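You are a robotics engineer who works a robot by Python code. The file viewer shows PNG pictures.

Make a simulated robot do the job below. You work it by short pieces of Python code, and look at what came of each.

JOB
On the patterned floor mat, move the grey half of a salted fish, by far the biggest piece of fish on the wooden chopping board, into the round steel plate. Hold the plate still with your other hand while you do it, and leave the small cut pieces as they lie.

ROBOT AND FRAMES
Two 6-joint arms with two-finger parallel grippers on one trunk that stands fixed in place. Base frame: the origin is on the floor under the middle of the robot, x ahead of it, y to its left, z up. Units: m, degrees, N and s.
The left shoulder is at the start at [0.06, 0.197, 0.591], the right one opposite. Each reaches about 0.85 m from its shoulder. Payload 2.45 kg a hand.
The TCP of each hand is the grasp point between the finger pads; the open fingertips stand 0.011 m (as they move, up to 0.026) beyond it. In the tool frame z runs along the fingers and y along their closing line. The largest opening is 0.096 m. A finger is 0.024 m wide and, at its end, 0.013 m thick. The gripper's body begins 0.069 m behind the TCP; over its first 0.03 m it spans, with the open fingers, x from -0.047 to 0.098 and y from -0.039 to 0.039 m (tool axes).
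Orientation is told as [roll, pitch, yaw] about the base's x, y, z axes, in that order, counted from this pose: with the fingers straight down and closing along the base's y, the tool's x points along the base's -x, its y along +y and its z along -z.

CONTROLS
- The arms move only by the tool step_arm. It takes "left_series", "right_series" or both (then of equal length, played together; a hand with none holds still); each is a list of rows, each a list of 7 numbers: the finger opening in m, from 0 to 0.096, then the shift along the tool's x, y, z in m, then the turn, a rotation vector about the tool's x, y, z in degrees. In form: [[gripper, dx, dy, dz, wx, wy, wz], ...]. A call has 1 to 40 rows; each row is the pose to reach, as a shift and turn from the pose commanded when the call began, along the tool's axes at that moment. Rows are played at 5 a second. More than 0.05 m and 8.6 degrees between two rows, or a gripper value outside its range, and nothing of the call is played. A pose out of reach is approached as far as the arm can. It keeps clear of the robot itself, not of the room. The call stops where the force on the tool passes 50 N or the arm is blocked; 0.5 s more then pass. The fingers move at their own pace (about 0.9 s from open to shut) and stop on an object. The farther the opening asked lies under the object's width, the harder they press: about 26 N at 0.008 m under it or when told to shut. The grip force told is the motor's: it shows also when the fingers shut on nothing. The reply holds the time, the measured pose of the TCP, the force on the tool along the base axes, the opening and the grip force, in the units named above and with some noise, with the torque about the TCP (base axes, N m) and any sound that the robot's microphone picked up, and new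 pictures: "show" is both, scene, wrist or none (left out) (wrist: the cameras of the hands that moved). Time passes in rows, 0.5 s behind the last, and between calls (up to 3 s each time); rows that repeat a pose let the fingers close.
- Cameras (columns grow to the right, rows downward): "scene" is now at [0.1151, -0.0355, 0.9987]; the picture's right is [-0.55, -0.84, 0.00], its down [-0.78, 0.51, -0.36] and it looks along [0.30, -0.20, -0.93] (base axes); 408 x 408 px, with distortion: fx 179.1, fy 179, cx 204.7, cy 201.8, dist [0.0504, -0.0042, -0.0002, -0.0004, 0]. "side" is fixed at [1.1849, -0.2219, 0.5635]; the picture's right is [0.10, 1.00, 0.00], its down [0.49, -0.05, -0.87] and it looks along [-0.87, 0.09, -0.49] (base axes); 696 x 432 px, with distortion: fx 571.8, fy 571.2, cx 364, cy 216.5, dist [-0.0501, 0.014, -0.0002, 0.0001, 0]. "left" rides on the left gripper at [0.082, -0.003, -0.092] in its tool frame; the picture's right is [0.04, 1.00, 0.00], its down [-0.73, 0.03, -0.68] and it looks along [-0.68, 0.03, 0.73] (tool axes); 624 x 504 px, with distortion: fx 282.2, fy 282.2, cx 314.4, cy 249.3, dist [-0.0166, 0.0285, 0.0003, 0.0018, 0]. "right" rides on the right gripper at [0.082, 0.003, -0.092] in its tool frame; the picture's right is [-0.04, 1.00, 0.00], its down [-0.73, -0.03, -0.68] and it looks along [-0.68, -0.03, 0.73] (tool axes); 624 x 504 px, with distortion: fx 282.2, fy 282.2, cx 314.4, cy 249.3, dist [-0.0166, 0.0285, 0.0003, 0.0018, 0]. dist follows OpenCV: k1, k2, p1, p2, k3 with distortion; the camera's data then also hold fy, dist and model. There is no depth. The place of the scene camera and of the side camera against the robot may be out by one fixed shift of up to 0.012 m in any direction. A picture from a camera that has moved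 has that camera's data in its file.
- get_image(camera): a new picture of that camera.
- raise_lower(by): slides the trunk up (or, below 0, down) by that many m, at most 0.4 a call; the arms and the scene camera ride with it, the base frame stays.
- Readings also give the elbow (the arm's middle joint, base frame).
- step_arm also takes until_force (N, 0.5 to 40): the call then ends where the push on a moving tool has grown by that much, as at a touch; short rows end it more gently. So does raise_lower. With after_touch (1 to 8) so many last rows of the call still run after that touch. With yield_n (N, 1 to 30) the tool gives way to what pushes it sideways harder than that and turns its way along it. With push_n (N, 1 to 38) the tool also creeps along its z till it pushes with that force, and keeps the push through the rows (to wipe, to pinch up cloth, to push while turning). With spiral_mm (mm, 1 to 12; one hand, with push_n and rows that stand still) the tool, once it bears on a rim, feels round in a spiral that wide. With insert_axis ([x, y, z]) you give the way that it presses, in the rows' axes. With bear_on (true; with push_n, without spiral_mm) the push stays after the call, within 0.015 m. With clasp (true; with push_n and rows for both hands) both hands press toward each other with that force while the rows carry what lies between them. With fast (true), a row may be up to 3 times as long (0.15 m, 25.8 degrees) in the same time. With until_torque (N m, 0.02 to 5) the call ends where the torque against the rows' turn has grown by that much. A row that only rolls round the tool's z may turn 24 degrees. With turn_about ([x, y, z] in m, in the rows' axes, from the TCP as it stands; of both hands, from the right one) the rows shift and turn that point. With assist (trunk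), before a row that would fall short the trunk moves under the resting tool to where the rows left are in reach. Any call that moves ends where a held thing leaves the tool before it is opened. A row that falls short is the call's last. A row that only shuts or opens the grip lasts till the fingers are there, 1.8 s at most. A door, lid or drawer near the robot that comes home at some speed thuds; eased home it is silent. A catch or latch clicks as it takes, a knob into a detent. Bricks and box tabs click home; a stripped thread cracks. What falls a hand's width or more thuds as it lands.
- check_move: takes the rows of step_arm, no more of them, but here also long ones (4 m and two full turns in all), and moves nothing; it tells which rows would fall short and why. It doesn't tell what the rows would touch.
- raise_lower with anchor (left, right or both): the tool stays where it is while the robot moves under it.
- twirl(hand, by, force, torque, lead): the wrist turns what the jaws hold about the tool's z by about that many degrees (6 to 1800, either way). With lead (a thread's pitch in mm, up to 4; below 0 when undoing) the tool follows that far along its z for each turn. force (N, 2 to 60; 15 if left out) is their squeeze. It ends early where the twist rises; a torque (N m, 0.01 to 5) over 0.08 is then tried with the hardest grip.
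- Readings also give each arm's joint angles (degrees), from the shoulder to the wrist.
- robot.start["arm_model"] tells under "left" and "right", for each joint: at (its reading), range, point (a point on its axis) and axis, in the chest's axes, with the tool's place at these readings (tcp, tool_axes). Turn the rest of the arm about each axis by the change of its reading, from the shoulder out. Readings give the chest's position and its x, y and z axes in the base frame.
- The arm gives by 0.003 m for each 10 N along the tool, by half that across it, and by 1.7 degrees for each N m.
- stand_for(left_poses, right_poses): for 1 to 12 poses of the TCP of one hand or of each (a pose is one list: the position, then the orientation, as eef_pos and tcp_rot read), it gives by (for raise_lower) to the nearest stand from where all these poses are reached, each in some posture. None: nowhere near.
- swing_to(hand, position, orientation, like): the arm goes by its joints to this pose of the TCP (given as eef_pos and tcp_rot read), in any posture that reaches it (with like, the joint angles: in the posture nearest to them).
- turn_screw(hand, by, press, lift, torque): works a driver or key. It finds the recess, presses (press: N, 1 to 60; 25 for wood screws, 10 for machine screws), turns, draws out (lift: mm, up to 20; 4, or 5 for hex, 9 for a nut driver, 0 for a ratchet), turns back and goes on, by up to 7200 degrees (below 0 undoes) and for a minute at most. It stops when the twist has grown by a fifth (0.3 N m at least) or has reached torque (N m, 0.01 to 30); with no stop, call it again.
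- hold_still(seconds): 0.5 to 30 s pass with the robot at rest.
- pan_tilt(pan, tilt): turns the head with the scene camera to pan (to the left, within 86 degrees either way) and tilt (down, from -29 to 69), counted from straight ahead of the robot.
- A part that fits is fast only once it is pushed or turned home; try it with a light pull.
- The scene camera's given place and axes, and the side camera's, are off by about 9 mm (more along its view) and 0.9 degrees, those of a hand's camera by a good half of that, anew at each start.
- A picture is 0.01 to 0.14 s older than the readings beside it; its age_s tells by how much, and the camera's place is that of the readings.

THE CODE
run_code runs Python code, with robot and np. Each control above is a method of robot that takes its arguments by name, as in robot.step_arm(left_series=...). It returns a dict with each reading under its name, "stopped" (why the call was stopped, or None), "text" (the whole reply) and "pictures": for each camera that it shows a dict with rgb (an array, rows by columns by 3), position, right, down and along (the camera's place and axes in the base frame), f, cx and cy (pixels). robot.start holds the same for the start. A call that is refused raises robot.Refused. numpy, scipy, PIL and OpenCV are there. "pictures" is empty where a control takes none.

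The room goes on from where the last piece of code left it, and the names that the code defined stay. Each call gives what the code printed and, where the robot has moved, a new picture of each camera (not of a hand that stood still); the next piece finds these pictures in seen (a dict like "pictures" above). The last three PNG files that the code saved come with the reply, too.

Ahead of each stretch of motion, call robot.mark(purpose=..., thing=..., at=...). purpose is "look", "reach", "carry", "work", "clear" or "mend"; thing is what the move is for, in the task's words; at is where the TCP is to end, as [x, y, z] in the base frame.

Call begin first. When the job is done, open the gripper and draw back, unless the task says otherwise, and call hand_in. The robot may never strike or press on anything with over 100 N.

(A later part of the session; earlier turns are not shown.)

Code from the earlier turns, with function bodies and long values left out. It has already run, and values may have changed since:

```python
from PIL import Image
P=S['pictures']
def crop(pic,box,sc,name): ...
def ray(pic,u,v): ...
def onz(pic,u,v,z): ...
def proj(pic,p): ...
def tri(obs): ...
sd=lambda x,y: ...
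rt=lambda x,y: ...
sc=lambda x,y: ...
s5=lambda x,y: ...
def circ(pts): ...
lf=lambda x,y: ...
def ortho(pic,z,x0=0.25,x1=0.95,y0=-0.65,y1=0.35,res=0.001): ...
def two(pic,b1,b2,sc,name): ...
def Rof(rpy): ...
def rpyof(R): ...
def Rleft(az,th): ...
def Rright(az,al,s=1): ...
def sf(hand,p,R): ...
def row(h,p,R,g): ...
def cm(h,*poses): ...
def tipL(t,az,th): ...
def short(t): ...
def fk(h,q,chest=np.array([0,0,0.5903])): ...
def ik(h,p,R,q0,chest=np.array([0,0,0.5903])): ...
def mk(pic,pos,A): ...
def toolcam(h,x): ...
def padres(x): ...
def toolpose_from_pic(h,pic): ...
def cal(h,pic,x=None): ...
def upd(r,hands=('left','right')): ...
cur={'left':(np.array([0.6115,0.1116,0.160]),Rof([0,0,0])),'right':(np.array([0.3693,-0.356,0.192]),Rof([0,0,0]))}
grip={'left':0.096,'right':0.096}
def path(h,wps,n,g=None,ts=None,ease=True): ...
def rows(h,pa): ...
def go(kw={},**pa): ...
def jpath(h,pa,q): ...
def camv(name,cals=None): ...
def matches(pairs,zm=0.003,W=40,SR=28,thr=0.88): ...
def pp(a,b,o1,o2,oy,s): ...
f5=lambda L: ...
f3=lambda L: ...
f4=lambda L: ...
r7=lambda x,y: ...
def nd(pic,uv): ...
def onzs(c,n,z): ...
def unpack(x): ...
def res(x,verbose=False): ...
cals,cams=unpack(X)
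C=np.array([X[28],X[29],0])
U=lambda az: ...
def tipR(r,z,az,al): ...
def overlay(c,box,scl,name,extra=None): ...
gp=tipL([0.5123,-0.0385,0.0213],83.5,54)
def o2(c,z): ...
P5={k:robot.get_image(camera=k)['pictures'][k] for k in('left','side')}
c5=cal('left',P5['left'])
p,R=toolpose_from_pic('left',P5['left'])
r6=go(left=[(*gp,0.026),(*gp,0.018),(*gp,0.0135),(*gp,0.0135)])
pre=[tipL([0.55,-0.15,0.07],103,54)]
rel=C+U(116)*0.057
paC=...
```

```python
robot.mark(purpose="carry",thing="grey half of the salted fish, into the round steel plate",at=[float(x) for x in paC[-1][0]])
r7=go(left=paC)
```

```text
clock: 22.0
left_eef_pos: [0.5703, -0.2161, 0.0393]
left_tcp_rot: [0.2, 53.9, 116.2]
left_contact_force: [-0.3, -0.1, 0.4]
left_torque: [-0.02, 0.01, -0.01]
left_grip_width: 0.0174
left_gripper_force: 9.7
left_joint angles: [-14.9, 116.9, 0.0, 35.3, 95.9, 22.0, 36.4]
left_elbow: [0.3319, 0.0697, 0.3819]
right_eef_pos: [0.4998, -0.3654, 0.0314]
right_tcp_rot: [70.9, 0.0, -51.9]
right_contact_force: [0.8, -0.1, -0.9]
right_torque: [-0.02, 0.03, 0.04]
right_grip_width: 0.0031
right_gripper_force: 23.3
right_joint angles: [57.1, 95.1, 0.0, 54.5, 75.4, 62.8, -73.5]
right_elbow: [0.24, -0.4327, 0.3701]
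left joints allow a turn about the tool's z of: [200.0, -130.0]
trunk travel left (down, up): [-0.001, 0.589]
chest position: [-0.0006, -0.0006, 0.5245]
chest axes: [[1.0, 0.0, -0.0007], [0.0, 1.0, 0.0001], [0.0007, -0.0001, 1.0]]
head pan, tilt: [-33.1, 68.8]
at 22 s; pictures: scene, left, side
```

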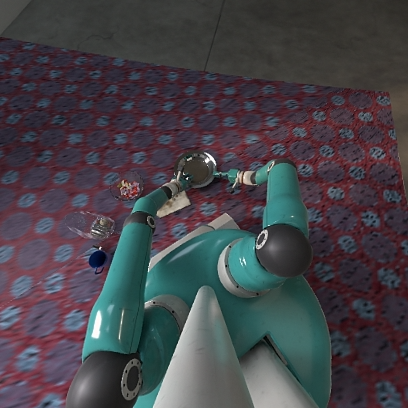

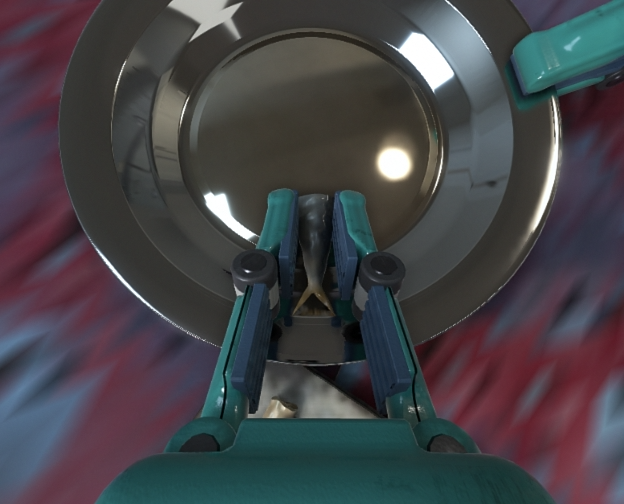

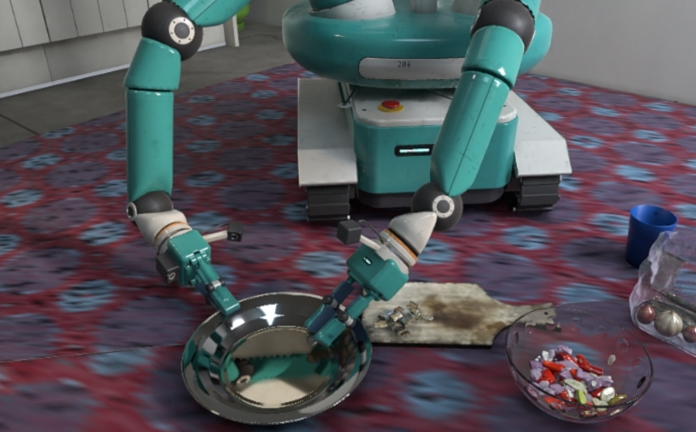

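```python
end=tipL([0.54,-0.135,0.15],105,50)
robot.mark(purpose="clear",thing="grey half of the salted fish",at=[float(x) for x in end[0]])
here=cur['left']
op=[(*here,g) for g in (0.02,0.026,0.032,0.034)]
grip['left']=0.034
pa=op+path('left',[tipL(rel+U(116)*0.01+[0,0,0.065],115,54),end],13)
t=robot.check_move(left_series=rows('left',pa))['text'];print(t)
if 'every row' in t: r8=go(left=pa)
```

```text
every row is in reach
clock: 26.0
left_eef_pos: [0.5334, -0.1143, 0.1661]
left_tcp_rot: [0.0, 50.1, 105.0]
left_contact_force: [-0.4, -0.9, -0.8]
left_torque: [0.03, 0.0, -0.02]
left_grip_width: 0.0339
left_gripper_force: 0.1
left_joint angles: [-8.6, 81.2, 0.0, 85.9, 99.0, 26.6, 15.3]
left_elbow: [0.391, 0.154, 0.5615]
right_eef_pos: [0.4998, -0.3654, 0.0314]
right_tcp_rot: [70.9, 0.1, -51.9]
right_contact_force: [0.4, 0.1, 0.5]
right_torque: [0.0, 0.03, 0.01]
right_grip_width: 0.0031
right_gripper_force: 23.4
right_joint angles: [57.1, 95.1, 0.0, 54.5, 75.4, 62.8, -73.5]
right_elbow: [0.24, -0.4327, 0.3701]
left joints allow a turn about the tool's z of: [190.0, -150.0]
trunk travel left (down, up): [-0.001, 0.589]
chest position: [-0.0006, -0.0006, 0.5245]
chest axes: [[1.0, 0.0, -0.0007], [0.0, 1.0, 0.0001], [0.0007, -0.0001, 1.0]]
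head pan, tilt: [-33.1, 68.8]
at 26 s; pictures: scene, left, side
```

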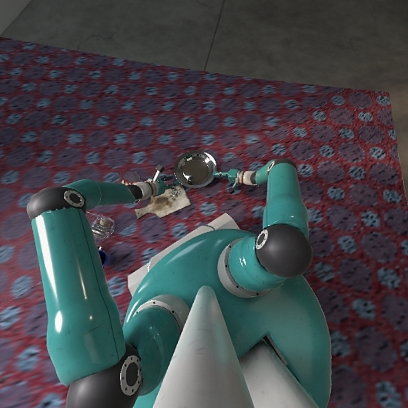

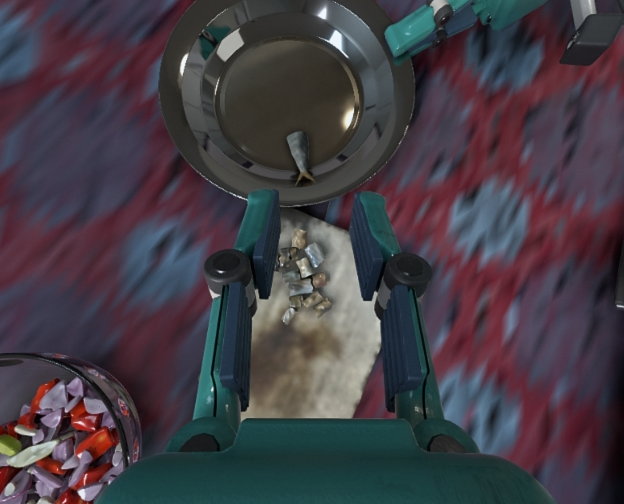

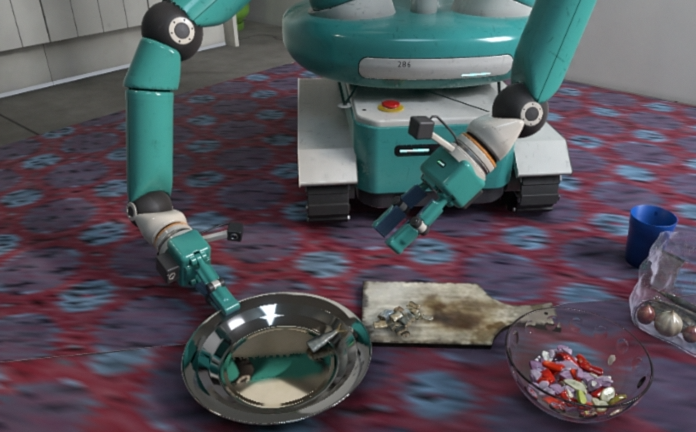

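```python
P8=dict(seen)
here=cur['right'];end=tipR(0.2,0.12,38,30)
robot.mark(purpose="clear",thing="round steel plate",at=[float(x) for x in end[0]])
grip['right']=0.015
mv=path('right',[tipR(0.13,0.0298,38,19),tipR(0.148,0.038,38,19),end],14)
mv=[(p,R,0.015+0.035*float(np.clip((p[2]-0.055)/0.06,0,1))) for p,R,g in mv]
pa=[(*here,0.015)]*3+mv
t=robot.check_move(right_series=rows('right',pa))['text'];print(t)
if 'every row' in t: r9=go(right=pa)
```

```text
every row is in reach
clock: 29.9
left_eef_pos: [0.5335, -0.1145, 0.1663]
left_tcp_rot: [0.1, 50.1, 105.1]
left_contact_force: [0.4, 0.8, -0.4]
left_torque: [0.02, -0.01, 0.01]
left_grip_width: 0.0339
left_gripper_force: 0.0
left_joint angles: [-8.6, 81.3, 0.0, 85.8, 99.0, 26.6, 15.5]
left_elbow: [0.391, 0.154, 0.5615]
right_eef_pos: [0.4298, -0.4218, 0.1339]
right_tcp_rot: [60.2, -0.2, -52.1]
right_contact_force: [0.1, -0.1, -0.7]
right_torque: [-0.05, 0.01, -0.03]
right_grip_width: 0.0498
right_gripper_force: 0.1
right_joint angles: [62.5, 66.9, 0.0, 88.8, 72.1, 53.0, -80.1]
right_elbow: [0.2075, -0.4989, 0.5202]
right joints allow a turn about the tool's z of: [250.0, -90.0]
trunk travel left (down, up): [-0.001, 0.589]
chest position: [-0.0007, -0.0006, 0.5245]
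chest axes: [[1.0, 0.0, -0.0006], [0.0, 1.0, 0.0], [0.0006, 0.0, 1.0]]
head pan, tilt: [-33.1, 68.8]
at 30 s; pictures: scene, right, side
```

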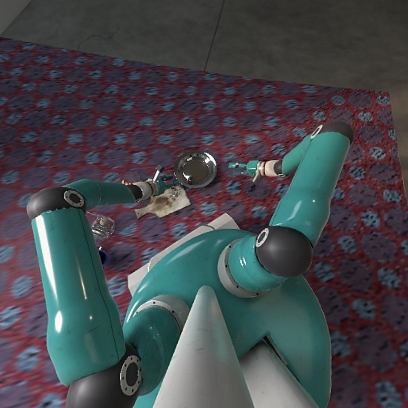

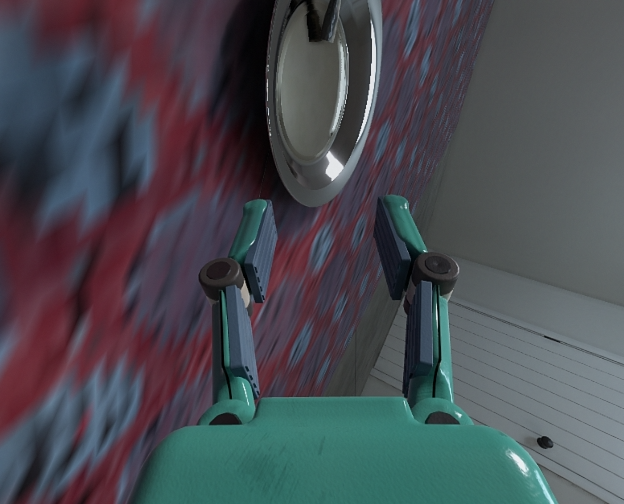

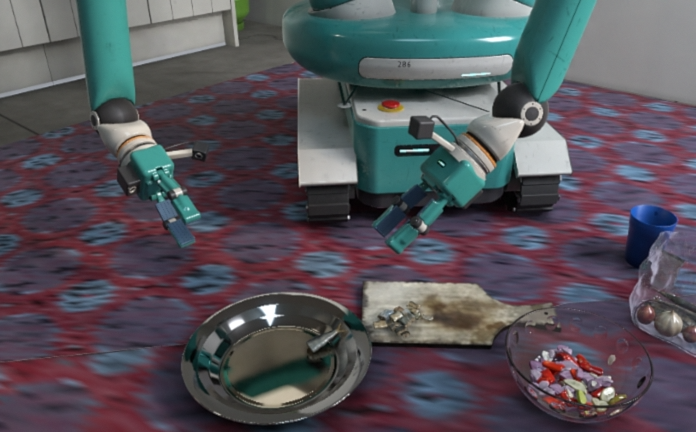

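```python
L9=robot.get_image(camera='left')['pictures']['left']
a=np.vstack([P['side']['rgb'][270:432,170:696],seen['side']['rgb'][270:432,170:696]])
Image.fromarray(a).resize((a.shape[1]*3,a.shape[0]*3),Image.BICUBIC).save('a.png')
k=dict(x0=0.48,x1=0.6,y0=-0.18,y1=-0.04,res=0.0003)
Image.fromarray(np.hstack([ortho(cams['L2'],0.017,**k),ortho(cal('left',L9),0.017,**k)])).save('b.png')
overlay(cal('left',L9),(150,0,430,215),4,'c.png')
print('fish patch change',np.abs(L9['rgb'][125:190,280:320].astype(float)-P8['left']['rgb'][125:190,280:320]).mean())
```

```text
fish patch change 5.573717948717949
at 30 s; pictures: a.png, b.png, c.png
```

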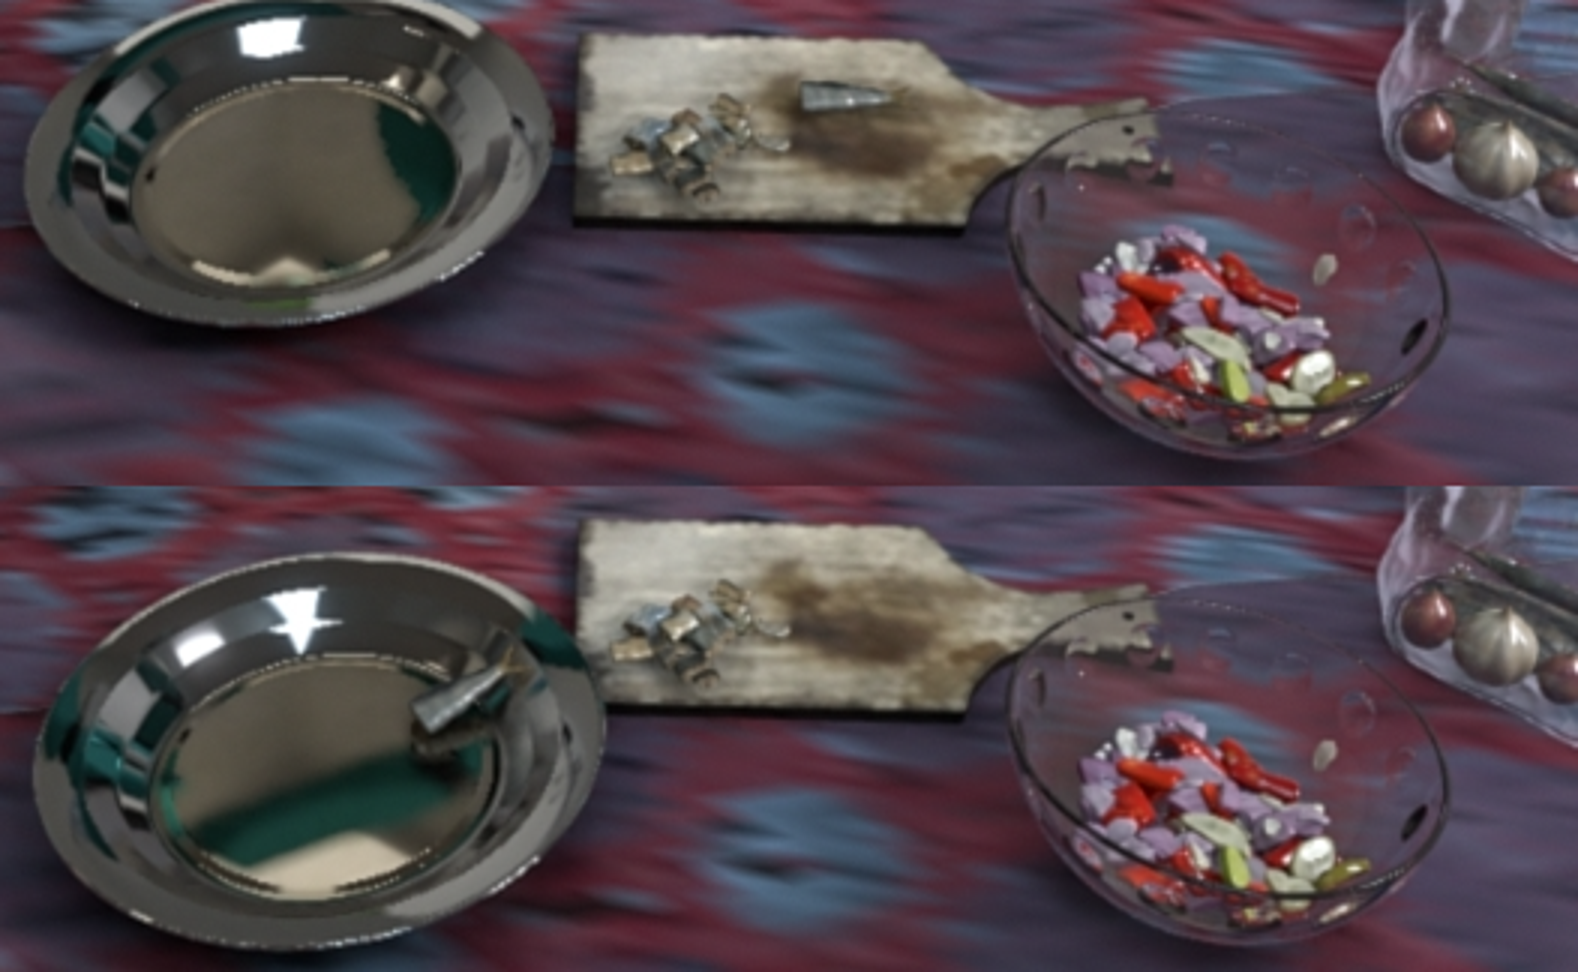

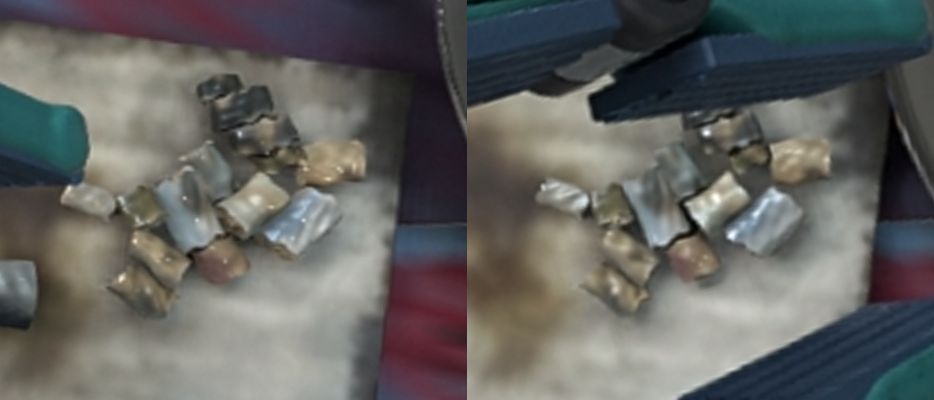

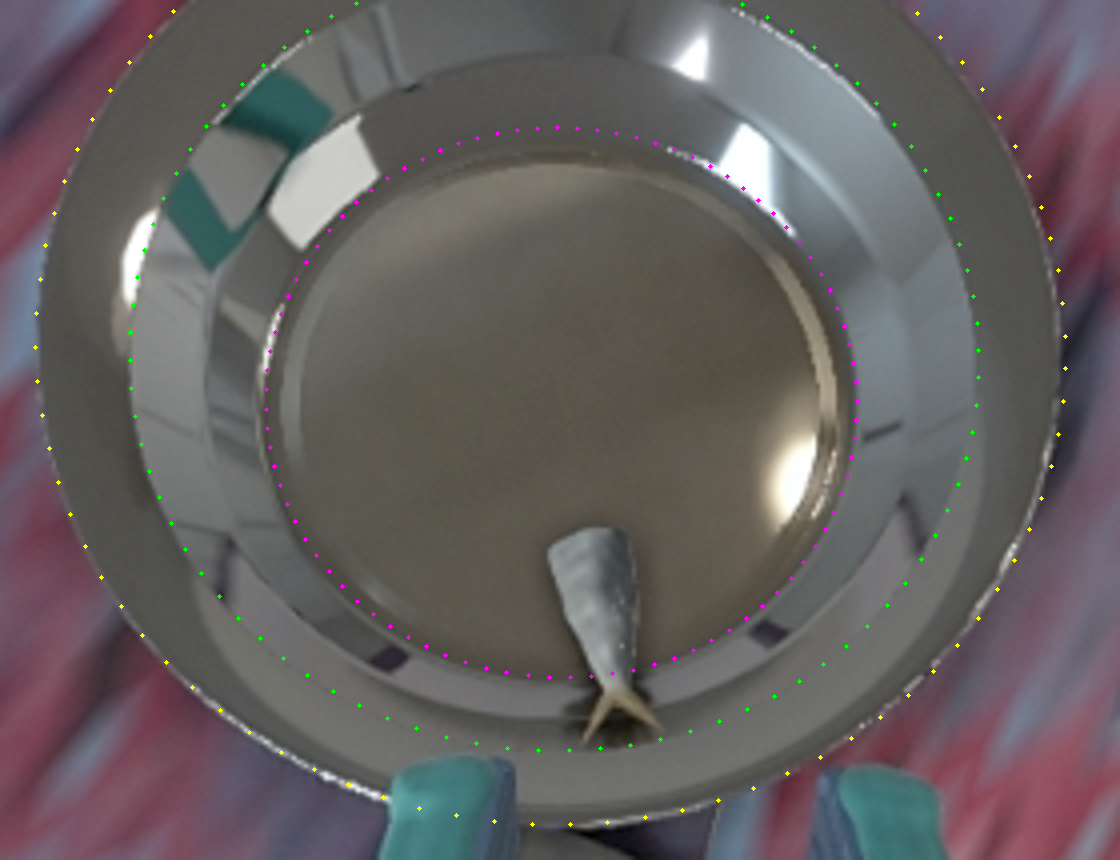

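Request:
hand_in()

```text
Handed in.
```

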